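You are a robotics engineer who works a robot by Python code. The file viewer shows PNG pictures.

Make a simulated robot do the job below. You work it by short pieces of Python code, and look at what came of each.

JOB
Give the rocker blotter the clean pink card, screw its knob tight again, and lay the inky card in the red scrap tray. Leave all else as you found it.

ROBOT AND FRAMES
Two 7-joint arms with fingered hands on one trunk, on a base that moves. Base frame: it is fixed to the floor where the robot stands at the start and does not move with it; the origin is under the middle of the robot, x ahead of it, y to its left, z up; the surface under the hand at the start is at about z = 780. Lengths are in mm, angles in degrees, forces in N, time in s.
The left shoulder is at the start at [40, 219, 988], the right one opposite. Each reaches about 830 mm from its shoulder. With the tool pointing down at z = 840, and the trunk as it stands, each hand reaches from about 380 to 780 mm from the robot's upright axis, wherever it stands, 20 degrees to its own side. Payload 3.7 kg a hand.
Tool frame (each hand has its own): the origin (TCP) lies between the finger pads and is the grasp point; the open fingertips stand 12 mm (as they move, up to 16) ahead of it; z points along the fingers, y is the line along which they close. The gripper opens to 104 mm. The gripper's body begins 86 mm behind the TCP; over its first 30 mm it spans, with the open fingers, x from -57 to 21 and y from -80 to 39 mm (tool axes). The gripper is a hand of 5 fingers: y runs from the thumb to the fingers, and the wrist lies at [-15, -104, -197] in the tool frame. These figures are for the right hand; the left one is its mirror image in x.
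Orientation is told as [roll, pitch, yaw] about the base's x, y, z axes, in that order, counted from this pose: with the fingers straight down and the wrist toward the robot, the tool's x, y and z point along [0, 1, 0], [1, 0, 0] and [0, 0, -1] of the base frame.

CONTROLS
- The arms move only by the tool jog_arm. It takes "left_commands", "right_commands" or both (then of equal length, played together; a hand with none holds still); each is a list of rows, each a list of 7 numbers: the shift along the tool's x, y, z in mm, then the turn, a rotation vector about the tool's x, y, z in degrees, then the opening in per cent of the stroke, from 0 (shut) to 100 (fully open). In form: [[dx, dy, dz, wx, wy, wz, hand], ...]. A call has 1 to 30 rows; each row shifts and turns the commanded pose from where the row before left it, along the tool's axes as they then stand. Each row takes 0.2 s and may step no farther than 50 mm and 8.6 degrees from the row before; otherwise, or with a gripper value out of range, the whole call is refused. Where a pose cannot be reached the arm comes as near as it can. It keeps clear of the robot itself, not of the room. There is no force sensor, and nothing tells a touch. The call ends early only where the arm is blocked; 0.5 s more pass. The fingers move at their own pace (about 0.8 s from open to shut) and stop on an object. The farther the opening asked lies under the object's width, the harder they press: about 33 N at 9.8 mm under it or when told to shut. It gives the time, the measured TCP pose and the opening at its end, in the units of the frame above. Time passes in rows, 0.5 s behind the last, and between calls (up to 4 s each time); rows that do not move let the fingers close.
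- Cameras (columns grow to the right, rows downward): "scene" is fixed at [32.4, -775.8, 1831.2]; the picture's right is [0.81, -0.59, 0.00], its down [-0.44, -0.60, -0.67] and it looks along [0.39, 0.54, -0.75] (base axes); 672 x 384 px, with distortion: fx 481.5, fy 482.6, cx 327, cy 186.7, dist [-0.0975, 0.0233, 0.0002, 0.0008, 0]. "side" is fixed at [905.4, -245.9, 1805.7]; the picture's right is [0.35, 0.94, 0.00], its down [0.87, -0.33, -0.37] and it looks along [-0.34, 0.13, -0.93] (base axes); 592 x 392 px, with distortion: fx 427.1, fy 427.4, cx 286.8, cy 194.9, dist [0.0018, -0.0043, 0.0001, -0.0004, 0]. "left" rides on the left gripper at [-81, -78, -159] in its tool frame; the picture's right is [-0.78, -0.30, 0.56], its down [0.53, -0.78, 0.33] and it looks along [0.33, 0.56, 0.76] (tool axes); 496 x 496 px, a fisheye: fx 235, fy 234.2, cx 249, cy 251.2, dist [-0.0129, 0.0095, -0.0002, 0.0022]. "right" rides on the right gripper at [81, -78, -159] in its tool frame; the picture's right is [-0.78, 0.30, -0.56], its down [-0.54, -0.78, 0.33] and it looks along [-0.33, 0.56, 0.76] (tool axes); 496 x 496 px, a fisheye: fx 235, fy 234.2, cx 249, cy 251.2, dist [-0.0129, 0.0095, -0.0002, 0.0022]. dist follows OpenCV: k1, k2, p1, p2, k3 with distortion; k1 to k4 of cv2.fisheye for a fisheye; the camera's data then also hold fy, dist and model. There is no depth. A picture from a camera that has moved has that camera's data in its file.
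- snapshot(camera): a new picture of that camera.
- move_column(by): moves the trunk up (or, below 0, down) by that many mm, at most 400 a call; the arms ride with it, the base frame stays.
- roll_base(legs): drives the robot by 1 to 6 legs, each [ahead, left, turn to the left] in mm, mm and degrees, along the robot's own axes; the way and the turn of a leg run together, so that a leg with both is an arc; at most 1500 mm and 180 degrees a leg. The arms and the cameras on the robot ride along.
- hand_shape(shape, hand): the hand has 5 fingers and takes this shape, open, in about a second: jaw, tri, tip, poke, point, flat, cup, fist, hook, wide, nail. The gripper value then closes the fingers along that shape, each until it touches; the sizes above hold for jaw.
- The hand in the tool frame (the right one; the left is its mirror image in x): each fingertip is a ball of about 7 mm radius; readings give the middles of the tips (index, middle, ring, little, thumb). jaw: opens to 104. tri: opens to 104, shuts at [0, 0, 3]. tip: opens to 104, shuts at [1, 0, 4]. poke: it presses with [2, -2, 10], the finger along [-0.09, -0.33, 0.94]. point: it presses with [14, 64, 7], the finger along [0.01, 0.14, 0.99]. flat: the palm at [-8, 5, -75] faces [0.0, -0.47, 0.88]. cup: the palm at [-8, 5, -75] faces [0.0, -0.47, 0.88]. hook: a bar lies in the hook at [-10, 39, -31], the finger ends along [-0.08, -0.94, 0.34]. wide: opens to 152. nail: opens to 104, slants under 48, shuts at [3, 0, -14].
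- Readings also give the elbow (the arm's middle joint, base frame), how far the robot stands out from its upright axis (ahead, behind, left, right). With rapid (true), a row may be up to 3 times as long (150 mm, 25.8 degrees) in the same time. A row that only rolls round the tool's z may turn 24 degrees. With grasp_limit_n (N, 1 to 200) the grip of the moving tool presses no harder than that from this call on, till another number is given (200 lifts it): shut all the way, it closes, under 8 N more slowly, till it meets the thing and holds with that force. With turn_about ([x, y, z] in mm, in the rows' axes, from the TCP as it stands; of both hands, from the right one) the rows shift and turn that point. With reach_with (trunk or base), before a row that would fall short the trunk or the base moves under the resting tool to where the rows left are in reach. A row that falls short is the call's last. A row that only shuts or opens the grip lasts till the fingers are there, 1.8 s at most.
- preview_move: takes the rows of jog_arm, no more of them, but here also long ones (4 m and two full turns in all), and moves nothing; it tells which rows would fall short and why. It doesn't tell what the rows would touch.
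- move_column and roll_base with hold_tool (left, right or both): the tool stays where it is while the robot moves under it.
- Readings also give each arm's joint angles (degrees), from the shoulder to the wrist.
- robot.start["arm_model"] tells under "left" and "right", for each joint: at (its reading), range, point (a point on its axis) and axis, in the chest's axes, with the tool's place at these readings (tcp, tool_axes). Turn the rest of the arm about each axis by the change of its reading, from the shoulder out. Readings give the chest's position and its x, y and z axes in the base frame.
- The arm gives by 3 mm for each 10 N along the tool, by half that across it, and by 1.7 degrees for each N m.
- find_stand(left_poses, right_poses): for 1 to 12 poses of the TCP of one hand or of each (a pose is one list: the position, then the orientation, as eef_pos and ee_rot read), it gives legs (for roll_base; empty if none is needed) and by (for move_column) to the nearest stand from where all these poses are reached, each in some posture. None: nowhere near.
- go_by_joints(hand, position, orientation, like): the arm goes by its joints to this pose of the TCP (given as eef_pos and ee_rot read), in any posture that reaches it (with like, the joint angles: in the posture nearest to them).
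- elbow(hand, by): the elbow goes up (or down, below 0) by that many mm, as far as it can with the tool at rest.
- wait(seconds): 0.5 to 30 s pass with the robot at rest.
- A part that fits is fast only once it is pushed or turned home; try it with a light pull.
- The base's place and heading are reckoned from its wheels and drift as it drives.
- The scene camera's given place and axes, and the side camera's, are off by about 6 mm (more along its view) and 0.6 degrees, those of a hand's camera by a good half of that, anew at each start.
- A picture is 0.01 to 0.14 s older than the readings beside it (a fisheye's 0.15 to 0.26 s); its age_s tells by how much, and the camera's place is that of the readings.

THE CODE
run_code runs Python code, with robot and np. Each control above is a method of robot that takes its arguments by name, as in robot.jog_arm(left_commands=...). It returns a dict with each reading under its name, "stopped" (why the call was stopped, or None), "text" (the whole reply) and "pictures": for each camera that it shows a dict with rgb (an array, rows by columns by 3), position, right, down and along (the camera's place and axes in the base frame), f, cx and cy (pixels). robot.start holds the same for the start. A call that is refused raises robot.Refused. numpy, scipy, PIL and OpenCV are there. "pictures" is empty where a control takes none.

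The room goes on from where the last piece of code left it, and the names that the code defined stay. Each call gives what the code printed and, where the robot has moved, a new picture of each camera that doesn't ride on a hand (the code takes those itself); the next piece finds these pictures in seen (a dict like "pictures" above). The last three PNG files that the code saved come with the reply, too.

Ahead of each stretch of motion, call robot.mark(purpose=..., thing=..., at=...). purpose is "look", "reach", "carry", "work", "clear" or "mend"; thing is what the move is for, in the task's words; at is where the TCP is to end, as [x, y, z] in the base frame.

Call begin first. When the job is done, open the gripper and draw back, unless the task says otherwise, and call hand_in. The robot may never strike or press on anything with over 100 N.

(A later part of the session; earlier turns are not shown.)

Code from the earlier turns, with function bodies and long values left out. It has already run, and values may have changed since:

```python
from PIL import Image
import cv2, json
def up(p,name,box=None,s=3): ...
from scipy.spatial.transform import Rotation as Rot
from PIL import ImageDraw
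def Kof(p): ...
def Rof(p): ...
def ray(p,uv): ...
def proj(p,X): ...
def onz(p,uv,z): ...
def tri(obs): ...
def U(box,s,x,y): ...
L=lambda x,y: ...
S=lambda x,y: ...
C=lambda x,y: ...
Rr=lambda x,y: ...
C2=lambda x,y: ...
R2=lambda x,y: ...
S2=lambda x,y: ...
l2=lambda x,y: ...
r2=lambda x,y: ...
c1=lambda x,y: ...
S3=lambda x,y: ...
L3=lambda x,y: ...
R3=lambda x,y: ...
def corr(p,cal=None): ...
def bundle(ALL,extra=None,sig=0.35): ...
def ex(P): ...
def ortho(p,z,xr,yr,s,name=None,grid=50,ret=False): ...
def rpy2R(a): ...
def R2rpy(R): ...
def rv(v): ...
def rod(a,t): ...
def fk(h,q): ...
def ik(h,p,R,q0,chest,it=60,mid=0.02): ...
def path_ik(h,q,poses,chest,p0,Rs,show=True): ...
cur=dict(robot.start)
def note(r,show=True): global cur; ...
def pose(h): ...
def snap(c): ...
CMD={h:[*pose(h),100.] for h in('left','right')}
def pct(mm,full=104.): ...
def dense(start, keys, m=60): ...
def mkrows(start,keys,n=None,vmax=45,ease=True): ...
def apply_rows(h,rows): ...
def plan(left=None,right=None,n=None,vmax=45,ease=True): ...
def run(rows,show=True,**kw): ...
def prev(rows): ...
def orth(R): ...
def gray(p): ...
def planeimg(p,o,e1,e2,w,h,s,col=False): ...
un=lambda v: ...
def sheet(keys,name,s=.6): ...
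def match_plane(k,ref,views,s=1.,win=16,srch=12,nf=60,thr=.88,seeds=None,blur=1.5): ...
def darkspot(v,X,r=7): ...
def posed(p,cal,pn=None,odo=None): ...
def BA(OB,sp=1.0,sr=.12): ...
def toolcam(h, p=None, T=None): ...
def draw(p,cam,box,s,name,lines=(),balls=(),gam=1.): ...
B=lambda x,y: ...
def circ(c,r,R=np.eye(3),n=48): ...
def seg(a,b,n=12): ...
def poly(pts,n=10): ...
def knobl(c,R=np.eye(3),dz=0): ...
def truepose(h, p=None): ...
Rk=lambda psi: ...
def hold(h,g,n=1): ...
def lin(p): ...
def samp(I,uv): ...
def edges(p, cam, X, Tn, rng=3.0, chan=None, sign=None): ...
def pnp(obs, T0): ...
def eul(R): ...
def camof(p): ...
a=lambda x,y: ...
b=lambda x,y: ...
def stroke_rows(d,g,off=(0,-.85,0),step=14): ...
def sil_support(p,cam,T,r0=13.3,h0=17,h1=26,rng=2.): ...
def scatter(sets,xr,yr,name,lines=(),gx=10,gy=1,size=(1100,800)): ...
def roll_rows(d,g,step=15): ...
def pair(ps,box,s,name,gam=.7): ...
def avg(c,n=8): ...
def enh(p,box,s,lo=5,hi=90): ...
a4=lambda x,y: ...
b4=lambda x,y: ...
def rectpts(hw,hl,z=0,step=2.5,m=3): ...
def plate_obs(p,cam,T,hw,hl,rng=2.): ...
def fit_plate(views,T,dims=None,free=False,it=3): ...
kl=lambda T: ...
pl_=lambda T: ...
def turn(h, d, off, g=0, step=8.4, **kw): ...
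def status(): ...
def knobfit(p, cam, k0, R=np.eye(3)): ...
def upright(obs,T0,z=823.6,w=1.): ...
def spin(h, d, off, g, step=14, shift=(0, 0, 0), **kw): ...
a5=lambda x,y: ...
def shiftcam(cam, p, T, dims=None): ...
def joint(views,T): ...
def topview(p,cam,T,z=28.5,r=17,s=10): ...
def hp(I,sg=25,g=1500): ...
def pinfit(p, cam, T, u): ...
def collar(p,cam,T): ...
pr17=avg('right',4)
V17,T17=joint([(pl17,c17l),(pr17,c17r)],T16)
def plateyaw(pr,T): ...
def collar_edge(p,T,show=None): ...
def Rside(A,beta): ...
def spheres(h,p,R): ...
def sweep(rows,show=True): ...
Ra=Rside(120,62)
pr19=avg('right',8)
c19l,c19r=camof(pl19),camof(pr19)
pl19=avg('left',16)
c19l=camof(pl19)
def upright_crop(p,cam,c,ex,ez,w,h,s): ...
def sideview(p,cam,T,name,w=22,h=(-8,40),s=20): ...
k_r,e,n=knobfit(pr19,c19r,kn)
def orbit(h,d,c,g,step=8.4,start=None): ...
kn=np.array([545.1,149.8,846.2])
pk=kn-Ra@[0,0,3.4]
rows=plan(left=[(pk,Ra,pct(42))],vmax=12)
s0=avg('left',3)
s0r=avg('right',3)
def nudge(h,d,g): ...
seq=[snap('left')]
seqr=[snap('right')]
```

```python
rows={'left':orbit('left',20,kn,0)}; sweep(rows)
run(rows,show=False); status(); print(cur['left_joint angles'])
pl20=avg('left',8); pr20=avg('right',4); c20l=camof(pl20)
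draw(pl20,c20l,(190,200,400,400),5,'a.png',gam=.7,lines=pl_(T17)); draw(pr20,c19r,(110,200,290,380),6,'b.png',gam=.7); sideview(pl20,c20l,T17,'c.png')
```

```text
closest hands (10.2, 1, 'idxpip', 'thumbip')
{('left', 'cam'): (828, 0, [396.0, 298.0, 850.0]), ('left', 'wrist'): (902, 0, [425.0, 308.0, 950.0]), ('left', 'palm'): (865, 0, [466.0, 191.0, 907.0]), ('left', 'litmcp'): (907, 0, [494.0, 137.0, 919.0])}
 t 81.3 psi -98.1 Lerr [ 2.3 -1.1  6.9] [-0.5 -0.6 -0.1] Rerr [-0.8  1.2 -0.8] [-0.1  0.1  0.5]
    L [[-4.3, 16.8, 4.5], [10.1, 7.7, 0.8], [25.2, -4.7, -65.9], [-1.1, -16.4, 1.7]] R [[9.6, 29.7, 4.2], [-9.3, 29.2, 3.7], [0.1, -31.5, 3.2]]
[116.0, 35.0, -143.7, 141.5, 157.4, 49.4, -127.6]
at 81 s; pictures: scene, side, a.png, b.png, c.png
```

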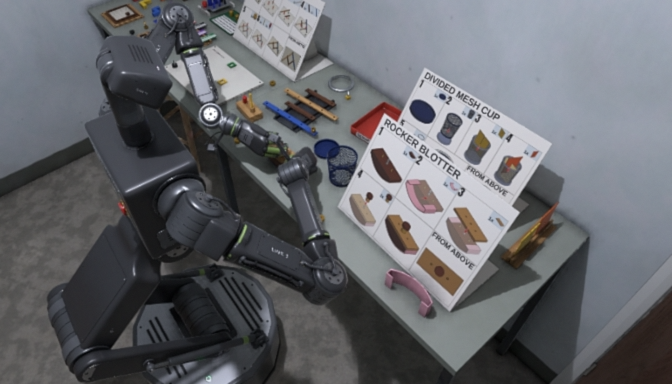

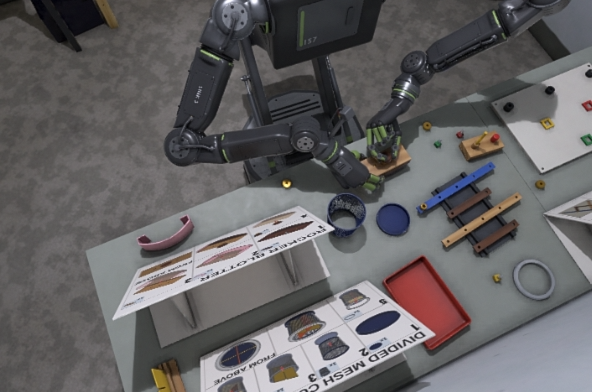

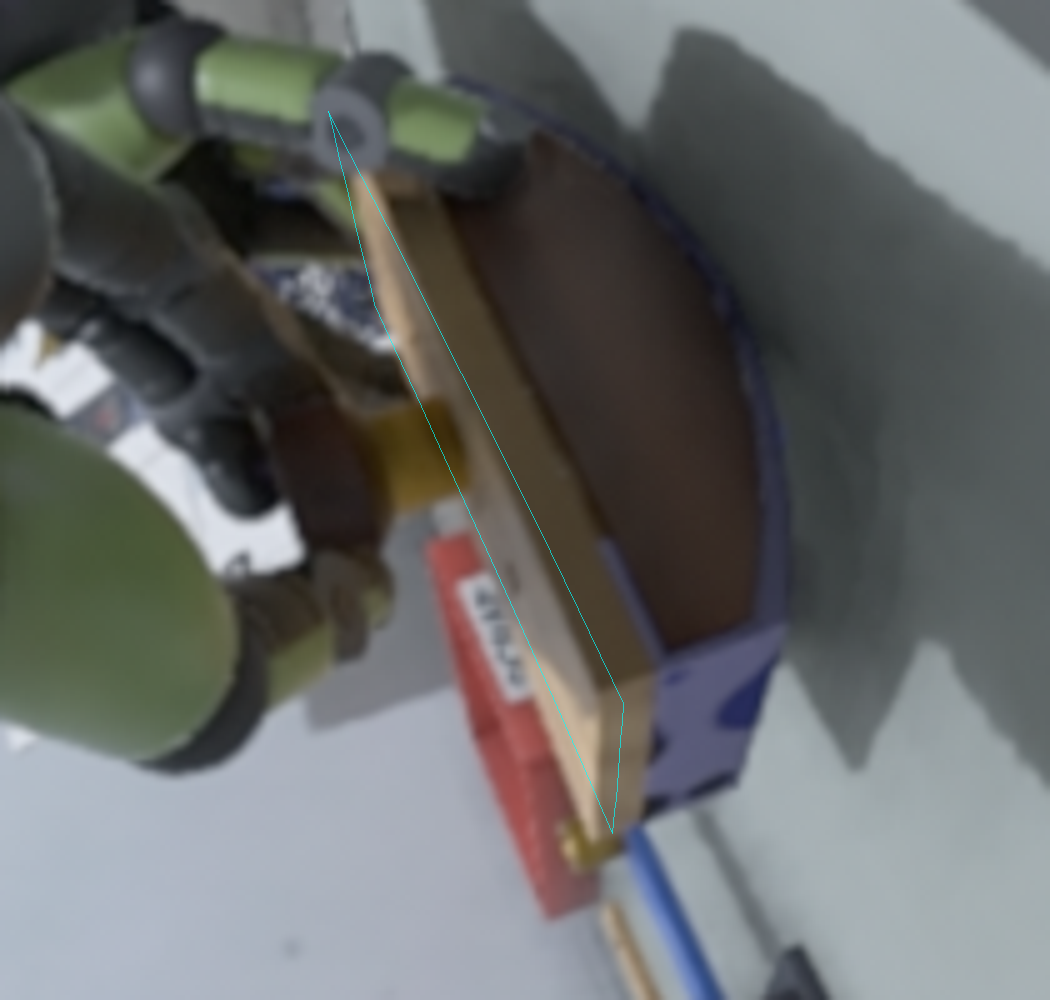

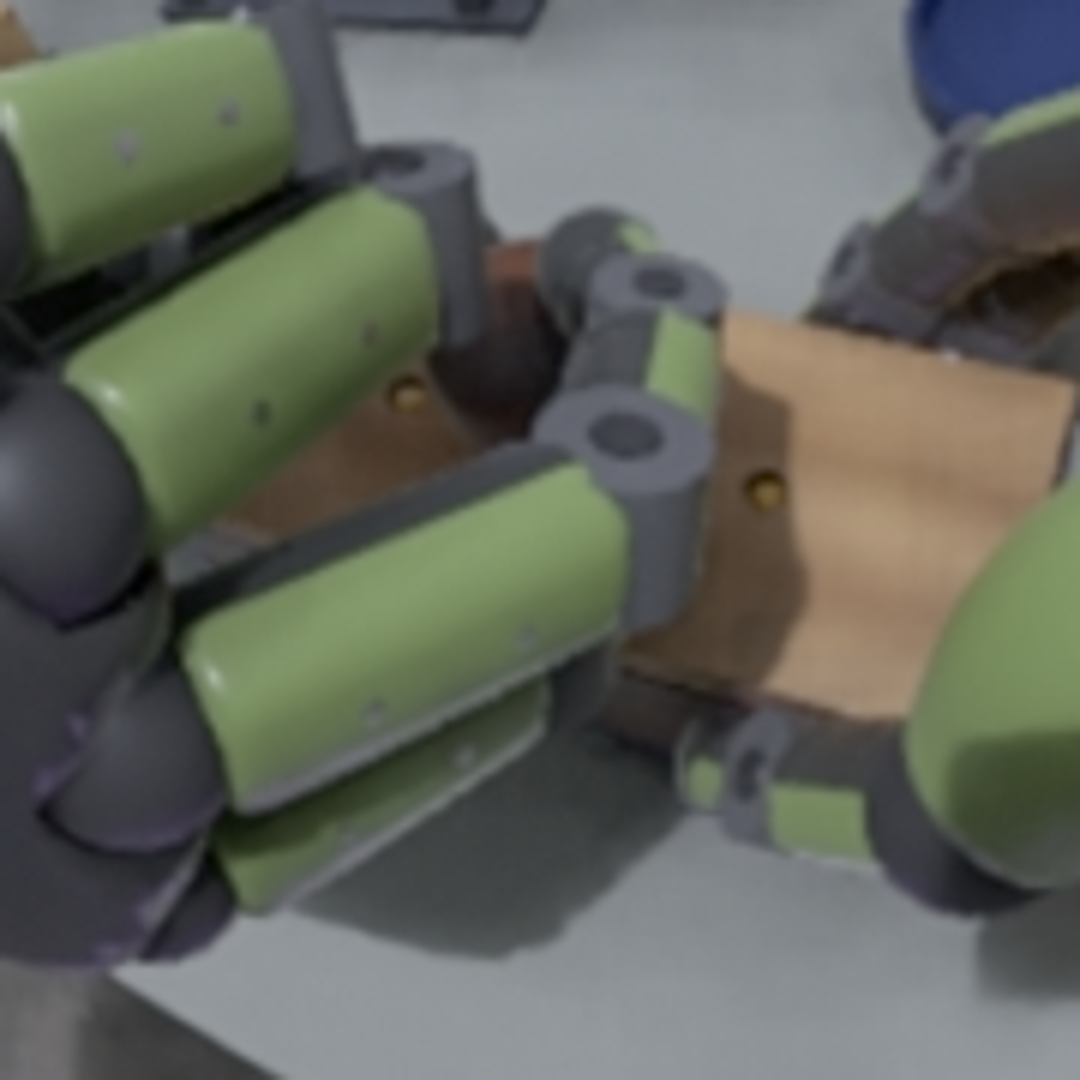

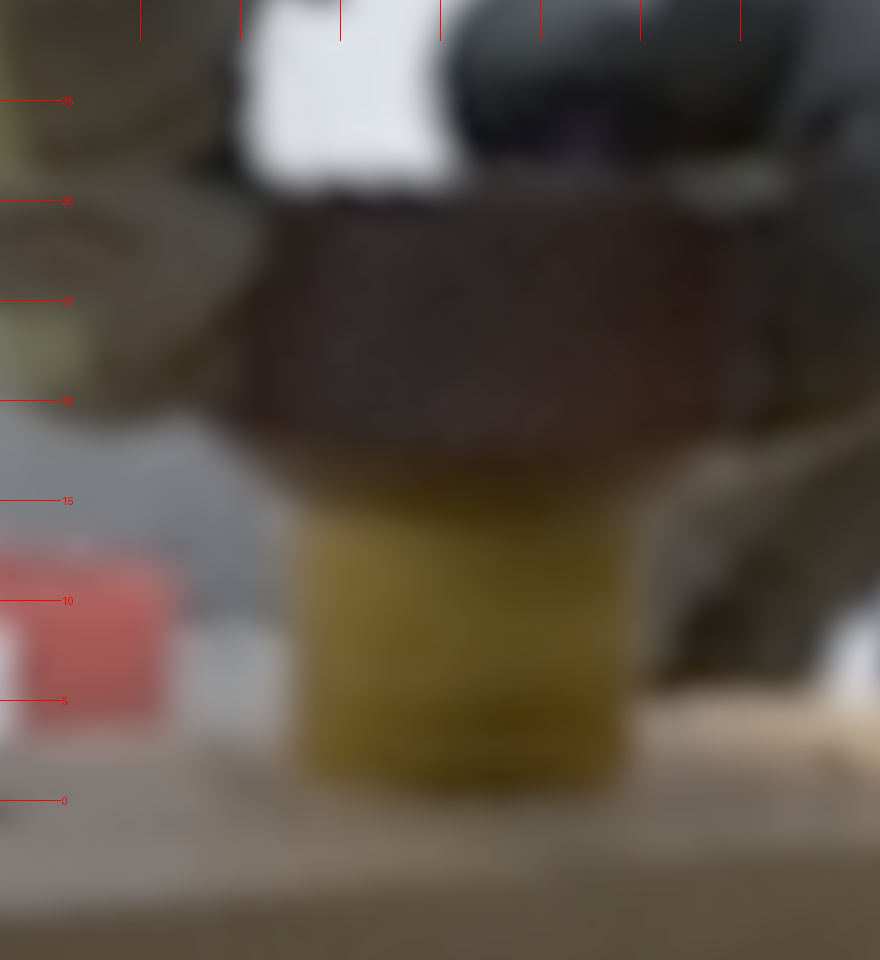

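```python
pr20=avg('right',8)
r=note(robot.wait(seconds=2.5),False); status()
pl21=avg('left',8); pr21=avg('right',8)
def flow(p,q,boxes):
    A_,B_=gray(p),gray(q); A_=np.asarray(p['rgb'],np.float32).mean(2); B_=np.asarray(q['rgb'],np.float32).mean(2); out={}
    for k,(x0,y0,x1,y1) in boxes.items():
        Wm=np.array([[1,0,x0],[0,1,y0]],np.float32)
        try:
            cc,Wm=cv2.findTransformECC(A_[y0:y1,x0:x1].copy(),B_,Wm,cv2.MOTION_TRANSLATION,(3,100,1e-6),None,3); out[k]=(round(float(Wm[0,2]-x0),2),round(float(Wm[1,2]-y0),2),round(cc,3))
        except Exception as e: out[k]=None
    return out
print(flow(pr20,pr21,{'board':(335,60,400,130),'pin':(230,275,245,290),'midfinger':(195,230,235,285),'base':(130,400,260,470),'thumb':(222,315,270,345)}))
print(flow(pl20,pl21,{'card':(315,320,350,365),'collar':(262,275,290,305),'midtip':(225,275,248,308),'thumb':(235,305,275,345),'tray':(275,310,298,360),'rthumb':(240,205,295,240)}))
d=np.abs(pl21['rgb']-pl20['rgb']).mean(2); d2=np.abs(pr21['rgb']-pr20['rgb']).mean(2)
Image.fromarray(np.clip(np.hstack([d,d2])*12,0,255).astype(np.uint8)).save('a.png')
```

```text
t 83.8 psi -97.8 Lerr [ 4.3 -0.3  5.9] [-0.9 -0.7  0.2] Rerr [ 0.4  1.9 -1.3] [-0.1  0.1  0.4]
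    L [[-4.3, 16.8, 4.5], [8.6, 9.0, 1.5], [25.2, -4.7, -65.9], [4.9, -14.8, 0.7]] R [[7.4, 30.6, 3.6], [-9.3, 29.2, 3.7], [0.1, -31.5, 3.2]]
{'board': (-0.61, -0.13, 0.998), 'pin': (0.59, 0.13, 0.987), 'midfinger': (1.28, -0.56, 0.991), 'base': (0.21, 0.26, 0.999), 'thumb': (-0.05, 0.11, 0.996)}
{'card': (0.31, 0.45, 0.99), 'collar': (0.82, -0.75, 0.985), 'midtip': (0.32, -0.41, 0.984), 'thumb': (-0.8, -1.24, 0.944), 'tray': (-0.03, -2.25, 0.987), 'rthumb': (1.13, -1.11, 0.991)}
at 84 s; pictures: scene, side, a.png
```

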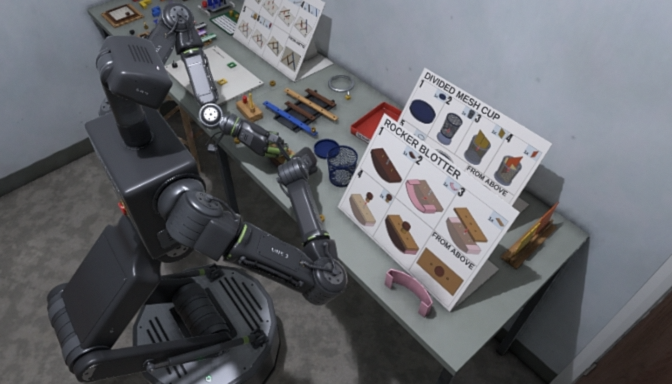

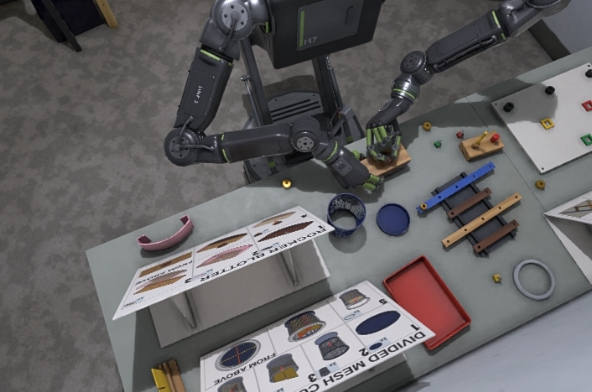

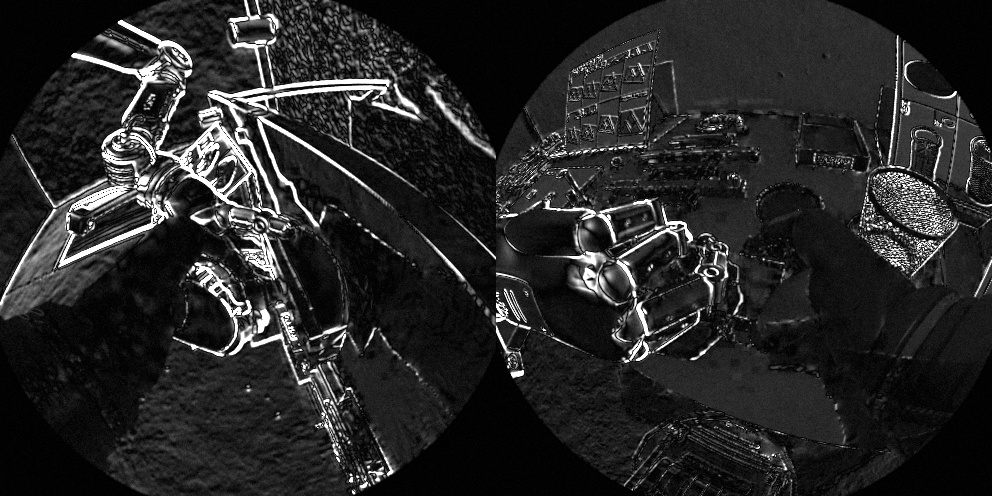

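```python
status()
import inspect
```

```text
t 83.8 psi -97.8 Lerr [ 4.3 -0.3  5.9] [-0.9 -0.7  0.2] Rerr [ 0.4  1.9 -1.3] [-0.1  0.1  0.4]
    L [[-4.3, 16.8, 4.5], [8.6, 9.0, 1.5], [25.2, -4.7, -65.9], [4.9, -14.8, 0.7]] R [[7.4, 30.6, 3.6], [-9.3, 29.2, 3.7], [0.1, -31.5, 3.2]]
at 84 s; pictures: none, as the robot has not moved
```

```python
pl=avg('left',4); pr=avg('right',4); ps=avg('side',3); pc=avg('scene',3)
up(pl,'/tmp/l.png',None,2); up(pr,'/tmp/r.png',None,2)
Image.fromarray(np.vstack([np.array(Image.fromarray(np.asarray(pc['rgb']).astype(np.uint8)).resize((1176,672),Image.BICUBIC)),np.array(Image.fromarray(np.asarray(ps['rgb']).astype(np.uint8)).resize((1176,779),Image.BICUBIC))])).save('/tmp/s.png')
print(cur.keys())
```

```text
dict_keys(['stopped', 'text', 'time_s', 'left_eef_pos', 'left_ee_rot', 'left_opening', 'left_shape', 'left_fingertips', 'left_joint angles', 'left_elbow', 'right_eef_pos', 'right_ee_rot', 'right_opening', 'right_shape', 'right_fingertips', 'right_joint angles', 'right_elbow', 'trunk travel left (down, up)', 'robot x, y, heading', 'stands out', 'chest position', 'chest axes', 'pictures', 'arm_model', 'taken', "left joints allow a turn about the tool's z of", "right joints allow a turn about the tool's z of"])
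at 84 s; pictures: l.png, r.png, s.png
```

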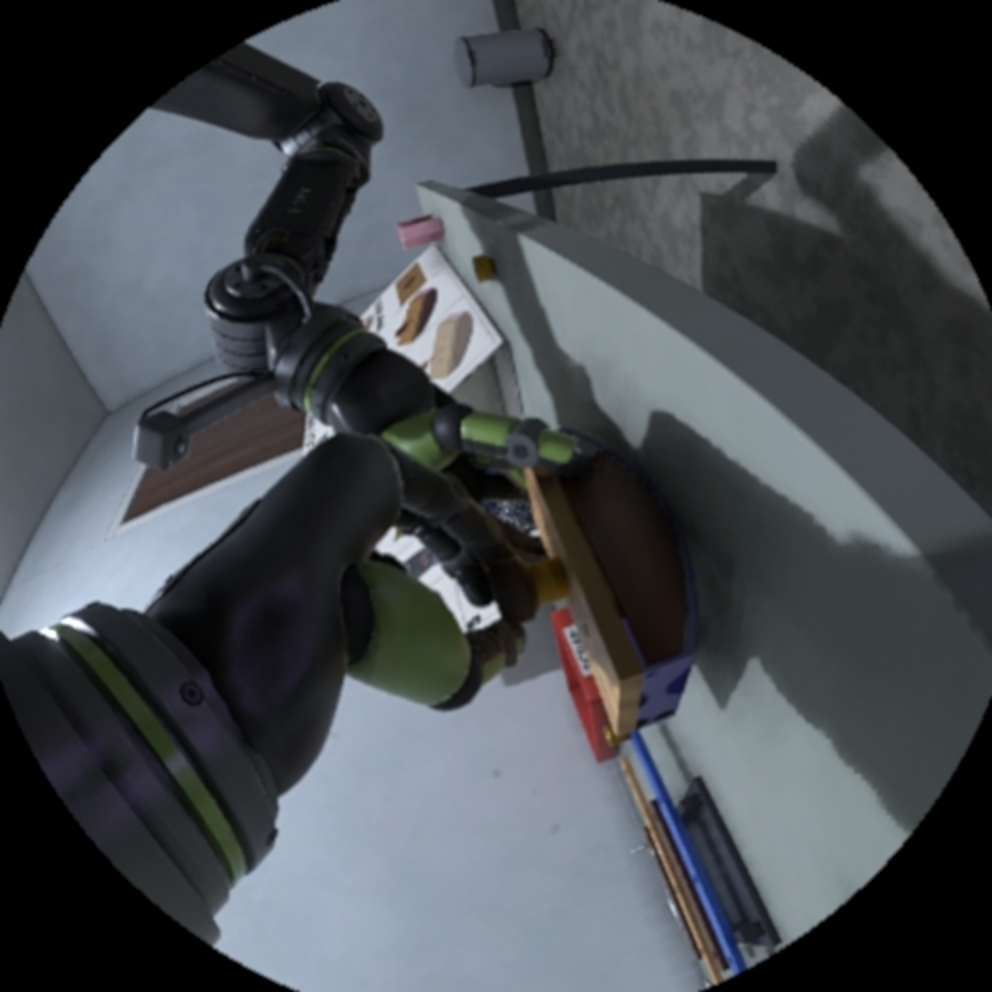

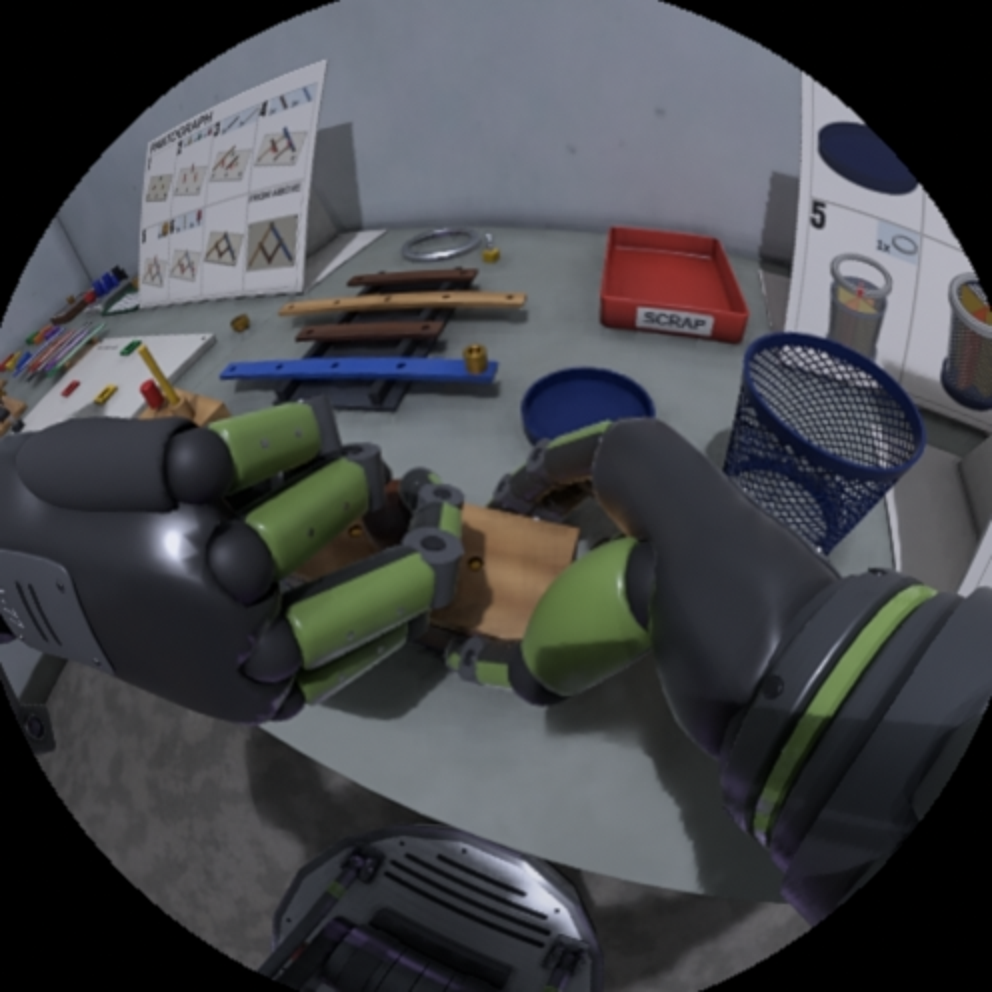

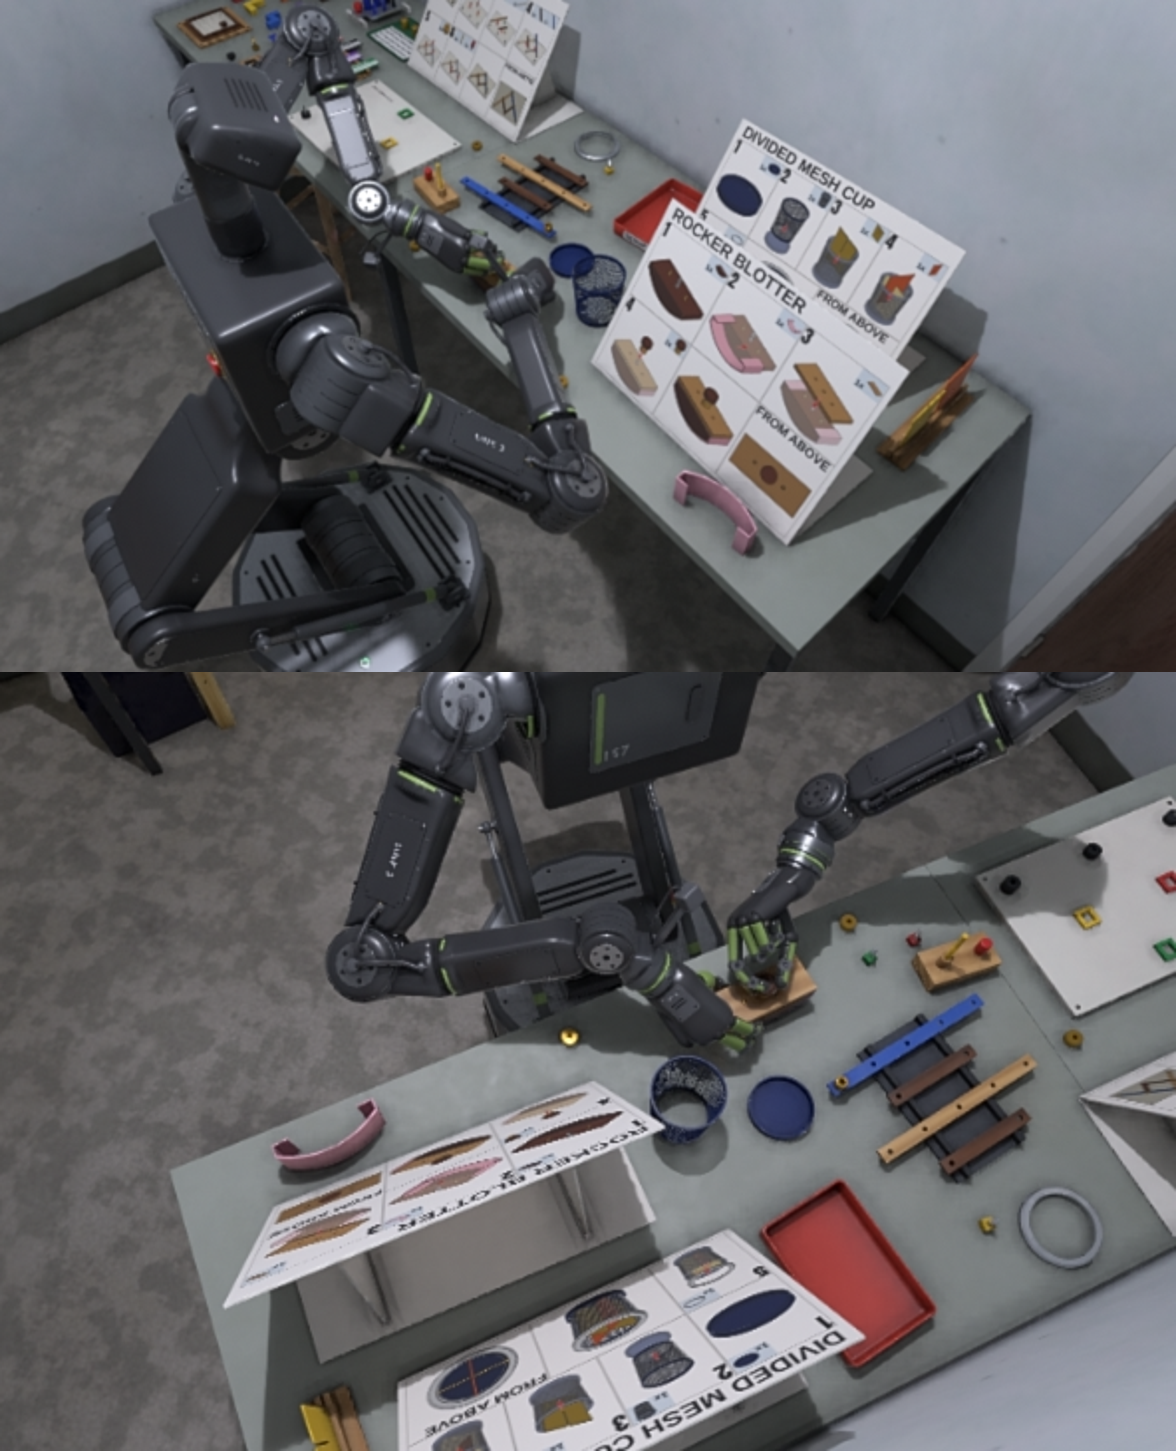

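```python
cl=corr(pl)
im=draw(pl,cl,(200,210,370,390),6,None,gam=.55)
im.rotate(-112,Image.BICUBIC,expand=False).save('/tmp/a.png')
sideview(pl,cl,T17,'/tmp/b.png',w=40,h=(-20,50),s=13)
print(cur['text'])
```

```text
time_s: 0.0
left_eef_pos: [499.2, 251.1, 1055.4]
left_ee_rot: [0.0, 0.1, -0.1]
left_opening: 103.5
left_shape: jaw
left_fingertips: [[-6.0, 58.0, 2.2], [10.7, 59.4, 4.5], [28.4, 60.6, -0.2], [43.2, 57.3, -19.1], [0.1, -59.2, 2.0]]
left_joint angles: [95.2, 41.0, -42.2, 94.4, 66.2, -115.3, 37.9]
left_elbow: [286.0, 415.9, 1023.7]
right_eef_pos: [551.4, -207.0, 973.5]
right_ee_rot: [0.1, 0.1, 0.0]
right_opening: 103.5
right_shape: jaw
right_fingertips: [[5.5, 58.3, 2.7], [-11.2, 58.4, 4.2], [-28.0, 59.9, 0.2], [-43.6, 57.1, -18.4], [0.0, -59.3, 2.8]]
right_joint angles: [89.4, 39.0, -53.2, 94.3, -118.0, 101.7, -137.0]
right_elbow: [297.9, -403.5, 996.2]
trunk travel left (down, up): [-225.0, 246.0]
robot x, y, heading: [-1.8, 4.3, -0.2]
stands out: [627.0, 427.0, 497.0, 485.0]
chest position: [2.0, -0.6, 987.5]
chest axes: [[1.0, 0.0, -0.0019], [0.0, 1.0, -0.0001], [0.0019, 0.0001, 1.0]]
at 84 s; pictures: a.png, b.png
```

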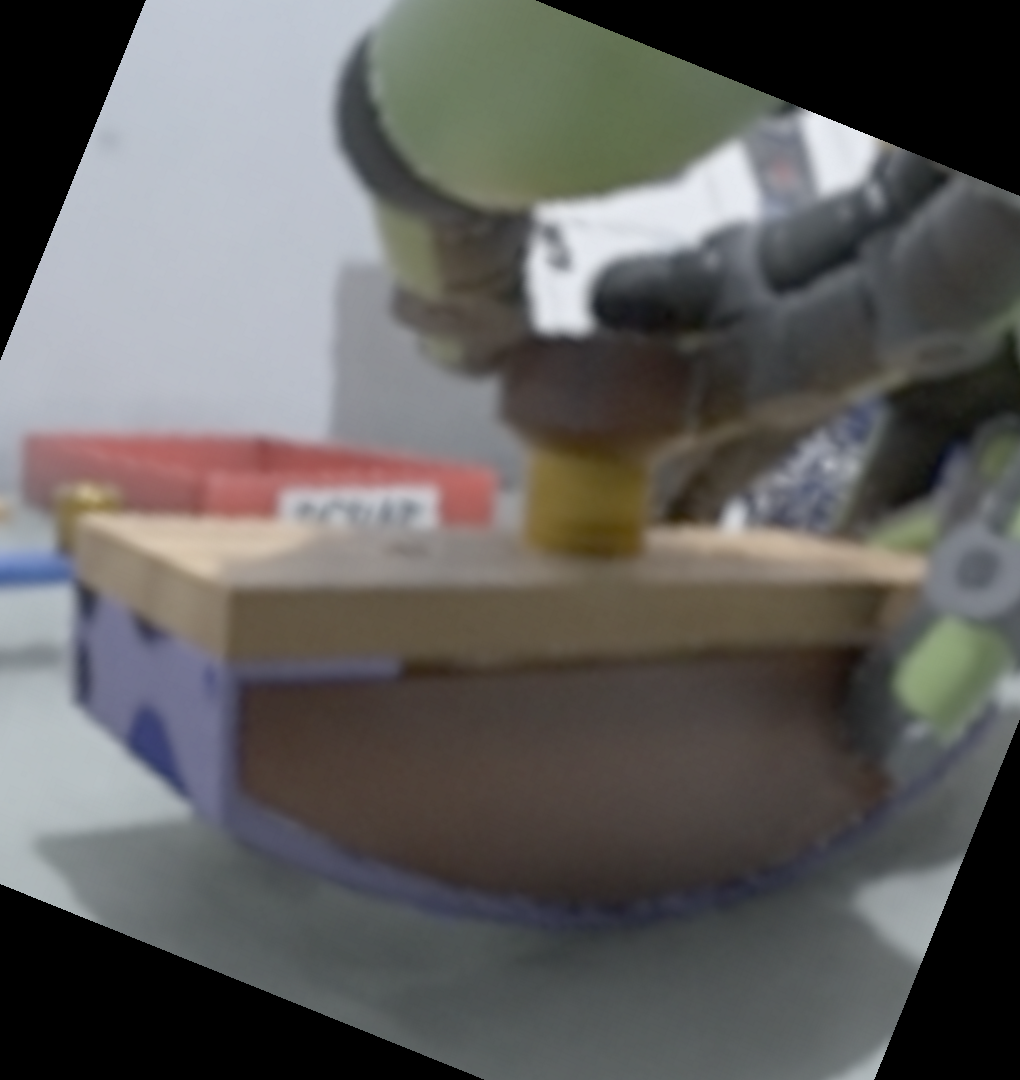

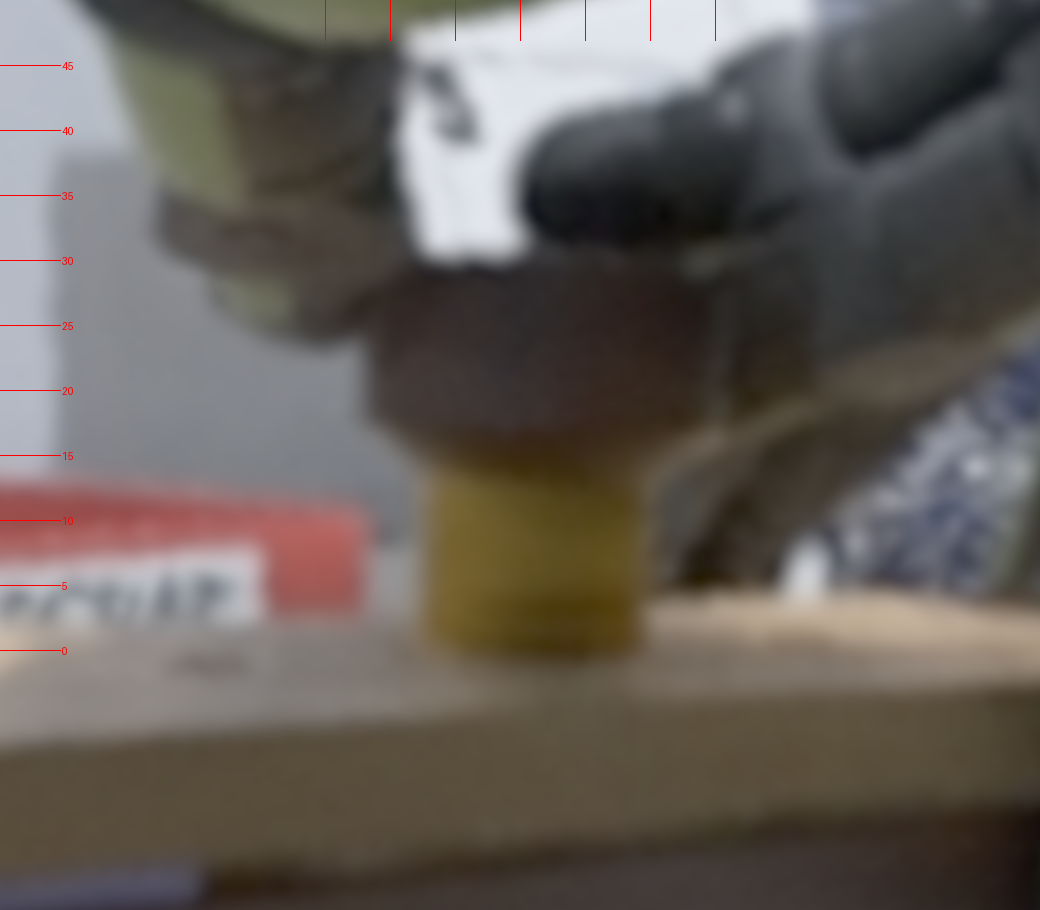

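```python
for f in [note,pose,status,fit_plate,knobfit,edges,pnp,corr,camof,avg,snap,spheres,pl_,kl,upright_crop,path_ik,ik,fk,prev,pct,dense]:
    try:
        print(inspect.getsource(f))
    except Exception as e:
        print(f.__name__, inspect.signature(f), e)
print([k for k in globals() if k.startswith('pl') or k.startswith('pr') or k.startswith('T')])
for k in ['pl17','pl18','pl19','pl20','pl21','pl22','pl23']:
    if k in globals(): 
        p=globals()[k]; c=corr(p); print(k,c['position'].round(1),p['T'][0].round(1),np.round(R2rpy(p['T'][1]),1))
print(T17, CMD)
```

```text
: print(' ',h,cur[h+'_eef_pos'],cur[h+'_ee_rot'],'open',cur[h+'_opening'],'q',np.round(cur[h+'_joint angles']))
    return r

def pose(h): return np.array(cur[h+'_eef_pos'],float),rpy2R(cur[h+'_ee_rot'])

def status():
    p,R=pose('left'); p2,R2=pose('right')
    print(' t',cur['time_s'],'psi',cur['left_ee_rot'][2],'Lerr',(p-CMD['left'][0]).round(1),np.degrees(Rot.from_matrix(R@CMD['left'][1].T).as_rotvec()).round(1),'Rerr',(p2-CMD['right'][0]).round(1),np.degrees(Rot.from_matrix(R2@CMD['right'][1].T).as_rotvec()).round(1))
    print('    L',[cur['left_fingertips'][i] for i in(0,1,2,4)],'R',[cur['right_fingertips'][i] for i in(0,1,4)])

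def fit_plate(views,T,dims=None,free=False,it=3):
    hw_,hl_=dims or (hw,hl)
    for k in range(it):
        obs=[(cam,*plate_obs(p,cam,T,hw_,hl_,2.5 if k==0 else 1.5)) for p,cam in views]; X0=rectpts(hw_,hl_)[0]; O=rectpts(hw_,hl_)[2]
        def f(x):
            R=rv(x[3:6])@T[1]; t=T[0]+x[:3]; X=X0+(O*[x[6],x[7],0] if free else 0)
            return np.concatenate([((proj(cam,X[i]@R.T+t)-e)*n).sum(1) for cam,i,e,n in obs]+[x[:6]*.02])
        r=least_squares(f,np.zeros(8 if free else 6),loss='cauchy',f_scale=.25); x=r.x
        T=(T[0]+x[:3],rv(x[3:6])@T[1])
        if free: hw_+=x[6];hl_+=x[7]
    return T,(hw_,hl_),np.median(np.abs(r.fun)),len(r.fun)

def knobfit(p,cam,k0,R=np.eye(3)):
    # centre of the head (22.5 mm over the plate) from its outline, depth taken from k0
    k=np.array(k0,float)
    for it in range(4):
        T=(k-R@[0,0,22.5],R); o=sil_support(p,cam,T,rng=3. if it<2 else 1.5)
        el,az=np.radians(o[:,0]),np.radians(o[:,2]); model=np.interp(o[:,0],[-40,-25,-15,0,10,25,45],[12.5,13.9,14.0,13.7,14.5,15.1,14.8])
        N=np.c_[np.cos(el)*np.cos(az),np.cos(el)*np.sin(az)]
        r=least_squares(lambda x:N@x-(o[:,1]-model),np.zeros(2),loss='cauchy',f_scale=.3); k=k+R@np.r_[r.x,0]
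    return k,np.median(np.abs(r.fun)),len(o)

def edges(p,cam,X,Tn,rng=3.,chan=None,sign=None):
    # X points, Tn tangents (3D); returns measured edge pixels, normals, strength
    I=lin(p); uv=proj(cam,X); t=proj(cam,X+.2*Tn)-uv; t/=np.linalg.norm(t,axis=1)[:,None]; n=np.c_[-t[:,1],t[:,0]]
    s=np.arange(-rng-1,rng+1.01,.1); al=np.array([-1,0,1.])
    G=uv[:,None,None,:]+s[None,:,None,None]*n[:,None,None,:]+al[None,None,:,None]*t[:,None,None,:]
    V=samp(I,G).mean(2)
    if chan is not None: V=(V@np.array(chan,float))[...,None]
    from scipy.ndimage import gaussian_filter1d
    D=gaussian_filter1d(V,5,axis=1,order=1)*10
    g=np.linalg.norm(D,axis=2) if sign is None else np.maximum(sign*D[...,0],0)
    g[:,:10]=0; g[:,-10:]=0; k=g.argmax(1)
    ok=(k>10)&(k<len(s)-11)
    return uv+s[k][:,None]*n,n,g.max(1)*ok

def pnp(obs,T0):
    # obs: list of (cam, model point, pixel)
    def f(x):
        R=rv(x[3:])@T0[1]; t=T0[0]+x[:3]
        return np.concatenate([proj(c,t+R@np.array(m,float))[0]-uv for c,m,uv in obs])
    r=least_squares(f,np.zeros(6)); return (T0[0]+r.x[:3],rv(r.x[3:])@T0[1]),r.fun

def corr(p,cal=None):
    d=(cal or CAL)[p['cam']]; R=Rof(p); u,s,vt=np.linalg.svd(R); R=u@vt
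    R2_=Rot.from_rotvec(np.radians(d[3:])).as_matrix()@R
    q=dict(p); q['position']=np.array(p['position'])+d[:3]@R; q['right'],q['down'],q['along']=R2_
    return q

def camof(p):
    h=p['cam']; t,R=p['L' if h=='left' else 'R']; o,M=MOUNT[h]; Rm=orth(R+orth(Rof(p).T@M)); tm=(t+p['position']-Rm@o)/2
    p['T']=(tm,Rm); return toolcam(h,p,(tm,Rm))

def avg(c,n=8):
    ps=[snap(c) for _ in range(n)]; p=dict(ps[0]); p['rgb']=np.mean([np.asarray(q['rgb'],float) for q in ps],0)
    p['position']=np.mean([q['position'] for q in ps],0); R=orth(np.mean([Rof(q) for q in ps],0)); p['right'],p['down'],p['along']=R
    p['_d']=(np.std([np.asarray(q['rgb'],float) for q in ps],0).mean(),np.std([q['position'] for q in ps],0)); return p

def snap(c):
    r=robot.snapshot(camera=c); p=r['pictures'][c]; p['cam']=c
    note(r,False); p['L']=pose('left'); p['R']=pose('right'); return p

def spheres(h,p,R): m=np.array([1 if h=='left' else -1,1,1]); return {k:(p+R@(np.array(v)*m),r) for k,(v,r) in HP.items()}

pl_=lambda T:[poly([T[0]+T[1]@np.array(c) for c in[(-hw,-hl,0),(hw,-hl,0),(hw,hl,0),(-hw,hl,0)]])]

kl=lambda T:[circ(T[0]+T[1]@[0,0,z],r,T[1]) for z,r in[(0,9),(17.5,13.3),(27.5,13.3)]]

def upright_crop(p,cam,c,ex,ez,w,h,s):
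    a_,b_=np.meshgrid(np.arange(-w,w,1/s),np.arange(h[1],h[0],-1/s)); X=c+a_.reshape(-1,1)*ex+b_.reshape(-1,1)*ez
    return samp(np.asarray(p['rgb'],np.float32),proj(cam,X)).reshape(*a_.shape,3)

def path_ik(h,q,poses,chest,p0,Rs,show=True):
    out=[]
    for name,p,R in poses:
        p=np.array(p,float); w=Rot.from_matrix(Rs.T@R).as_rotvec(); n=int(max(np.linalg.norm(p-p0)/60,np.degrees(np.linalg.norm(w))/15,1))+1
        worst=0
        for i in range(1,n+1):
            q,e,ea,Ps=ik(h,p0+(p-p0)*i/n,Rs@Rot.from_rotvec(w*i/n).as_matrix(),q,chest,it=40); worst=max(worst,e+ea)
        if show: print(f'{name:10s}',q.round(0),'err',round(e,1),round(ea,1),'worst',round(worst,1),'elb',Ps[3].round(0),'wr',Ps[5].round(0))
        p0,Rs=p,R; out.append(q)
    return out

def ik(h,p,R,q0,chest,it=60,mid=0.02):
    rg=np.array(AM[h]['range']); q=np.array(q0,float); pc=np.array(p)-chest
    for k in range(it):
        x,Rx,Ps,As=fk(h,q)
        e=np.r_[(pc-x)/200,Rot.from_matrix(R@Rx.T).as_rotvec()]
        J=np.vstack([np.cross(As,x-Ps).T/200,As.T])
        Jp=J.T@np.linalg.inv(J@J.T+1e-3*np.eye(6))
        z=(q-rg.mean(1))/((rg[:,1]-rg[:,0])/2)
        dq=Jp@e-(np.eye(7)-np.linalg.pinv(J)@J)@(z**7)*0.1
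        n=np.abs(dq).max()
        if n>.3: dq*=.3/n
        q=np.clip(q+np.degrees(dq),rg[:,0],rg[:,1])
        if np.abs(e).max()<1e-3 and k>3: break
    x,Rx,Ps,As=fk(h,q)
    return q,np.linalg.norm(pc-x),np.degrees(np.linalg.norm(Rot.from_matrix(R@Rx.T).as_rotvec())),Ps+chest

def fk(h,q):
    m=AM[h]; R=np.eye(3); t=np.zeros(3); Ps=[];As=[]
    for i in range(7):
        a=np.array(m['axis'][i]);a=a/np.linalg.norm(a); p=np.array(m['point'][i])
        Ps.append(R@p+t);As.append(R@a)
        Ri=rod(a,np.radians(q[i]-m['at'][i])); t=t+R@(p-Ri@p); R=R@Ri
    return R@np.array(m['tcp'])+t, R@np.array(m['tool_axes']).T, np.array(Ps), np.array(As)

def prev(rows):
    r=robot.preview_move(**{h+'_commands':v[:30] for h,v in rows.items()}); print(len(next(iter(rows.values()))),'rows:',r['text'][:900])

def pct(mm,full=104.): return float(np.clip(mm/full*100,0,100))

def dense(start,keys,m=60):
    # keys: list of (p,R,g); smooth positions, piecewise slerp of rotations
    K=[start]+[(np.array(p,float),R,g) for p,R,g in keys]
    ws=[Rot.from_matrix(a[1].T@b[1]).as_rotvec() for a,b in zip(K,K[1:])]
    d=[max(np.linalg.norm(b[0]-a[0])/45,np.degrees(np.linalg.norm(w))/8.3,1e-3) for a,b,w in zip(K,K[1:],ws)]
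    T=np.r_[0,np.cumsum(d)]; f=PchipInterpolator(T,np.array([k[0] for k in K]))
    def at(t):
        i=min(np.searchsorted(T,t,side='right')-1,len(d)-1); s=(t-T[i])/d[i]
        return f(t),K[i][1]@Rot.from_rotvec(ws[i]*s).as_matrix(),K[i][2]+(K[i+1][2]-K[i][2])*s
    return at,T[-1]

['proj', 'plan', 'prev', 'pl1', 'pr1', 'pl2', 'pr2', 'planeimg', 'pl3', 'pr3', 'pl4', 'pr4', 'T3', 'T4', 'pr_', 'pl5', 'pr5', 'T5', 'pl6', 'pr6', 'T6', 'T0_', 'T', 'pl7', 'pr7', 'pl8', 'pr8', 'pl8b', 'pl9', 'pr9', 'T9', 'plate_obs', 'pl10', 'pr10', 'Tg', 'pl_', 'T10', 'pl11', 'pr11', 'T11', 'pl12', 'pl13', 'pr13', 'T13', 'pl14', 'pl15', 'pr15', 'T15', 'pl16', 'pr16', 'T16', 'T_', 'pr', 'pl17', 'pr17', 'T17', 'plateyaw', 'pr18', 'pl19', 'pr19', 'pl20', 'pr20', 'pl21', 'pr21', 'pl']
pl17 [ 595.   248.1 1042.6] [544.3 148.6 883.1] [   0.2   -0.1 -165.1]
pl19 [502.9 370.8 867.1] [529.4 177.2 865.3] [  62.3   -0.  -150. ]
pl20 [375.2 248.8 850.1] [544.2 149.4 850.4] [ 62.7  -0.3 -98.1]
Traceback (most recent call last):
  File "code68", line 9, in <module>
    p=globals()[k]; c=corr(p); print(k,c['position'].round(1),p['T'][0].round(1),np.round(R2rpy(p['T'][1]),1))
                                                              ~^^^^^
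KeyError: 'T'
at 84 s; pictures: none, as the robot has not moved
```

```python
print(CMD)
pA=np.array([529.4,177.2,865.3])
rows=plan(left=[(CMD['left'][0]+[0,0,8],Rside(170,62),45),((kn+[-14,8,17]),Rside(150,62),55),(pA,Rside(120,62),60)])
rows['left']=hold('left',40,1)+rows['left']
print(np.round(rows['left'],1)); sweep(rows); prev(rows)
```

```text
{'left': [array([542.1, 150.2, 844.3]), array([[ 0.5, -0.1,  0.9],
       [-0.1, -1. , -0.1],
       [ 0.9, -0. , -0.5]]), 0.0], 'right': [array([548.7, 115.9, 807. ]), array([[-0.1,  1. , -0.1],
       [ 0.7,  0.1,  0.7],
       [ 0.7,  0. , -0.7]]), 0.0]}
[[ 0.   0.   0.   0.   0.   0.  40. ]
 [ 9.7 -0.2 -6.  -4.5  0.   2.4 46.6]
 [ 1.9 -1.7 -8.3 -7.5 -0.   4.  50.8]
 [-0.9 -2.3 -6.  -7.5 -0.   4.  55. ]
 [-0.5 -3.5 -3.1 -7.5  0.   4.  56.4]
 [-1.2 -3.8 -3.7 -7.5 -0.   4.  57.9]
 [-1.9 -4.  -4.3 -7.5  0.   4.  59.3]
 [-1.3 -1.9 -2.5 -3.8 -0.   2.  60. ]]
closest hands (10.3, 0, 'idxpip', 'thumbip')
{('left', 'cam'): (828, 0, [366.0, 260.0, 850.0]), ('left', 'wrist'): (902, 0, [391.0, 276.0, 950.0]), ('left', 'palm'): (865, 0, [459.0, 172.0, 907.0]), ('left', 'litmcp'): (907, 0, [499.0, 126.0, 919.0])}
8 rows: every row is in reach
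left fingertips at the last pose, as now bent (base frame): [[516.0, 168.0, 861.0], [525.0, 169.0, 874.0], [511.0, 221.0, 919.0], [512.0, 220.0, 932.0], [544.0, 183.0, 870.0]]
at 84 s; pictures: scene, side
```

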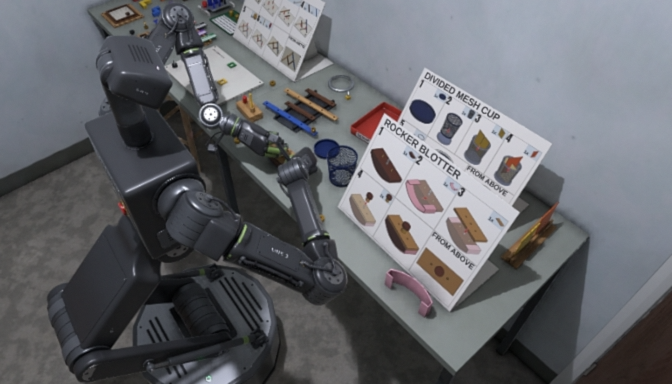

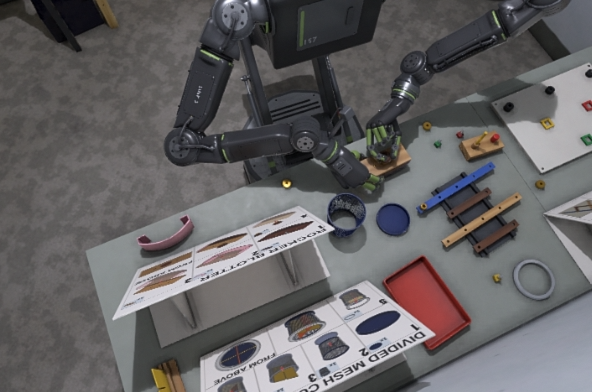

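```python
robot.mark(purpose='clear',thing='knob',at=pA.tolist())
run({'left':nudge('left',[0,0,7],30)+hold('left',45,1)},show=False)
rows=plan(left=[((kn+[-14,8,17]),Rside(150,62),55),(pA,Rside(120,62),60)])
run(rows); status()
pl22=avg('left',8); pr22=avg('right',6)
camof(pl22); cl=corr(pl22)
im=[np.array(sideview(p,corr(p),T17,None,w=30,h=(-15,40),s=12)) for p in(pl19,pl22)]
Image.fromarray(np.hstack(im)).save('/tmp/a.png')
pair([pl19,pl22],(190,200,380,400),4,'/tmp/b.png')
pair([pr17,pr22],(120,200,320,360),4,'/tmp/c.png')
```

```text
t 87.7 stopped: None
  left [529.8, 178.0, 865.4] [62.2, -0.2, -149.9] open 61.4 q [  73.   61.  -82.  113.  144.  -50. -148.]
  right [549.4, 116.9, 806.6] [42.0, 0.2, 7.1] open 38.7 q [  46.   41.  -62.  126. -142.   57.  -95.]
  err left [0.4 0.8 0.1] [-0.3  0.1  0.1]
 t 87.7 psi -149.9 Lerr [0.4 0.8 0.1] [-0.3  0.1  0.1] Rerr [ 0.7  1.  -0.4] [-0.   0.2  0.1]
    L [[-8.5, 38.0, 3.9], [8.9, 38.5, 4.1], [25.3, -7.9, -55.0], [0.6, -38.6, 3.3]] R [[9.3, 28.9, 4.1], [-8.4, 29.7, 3.6], [1.1, -33.5, 3.0]]
at 88 s; pictures: scene, side, a.png, b.png, c.png
```

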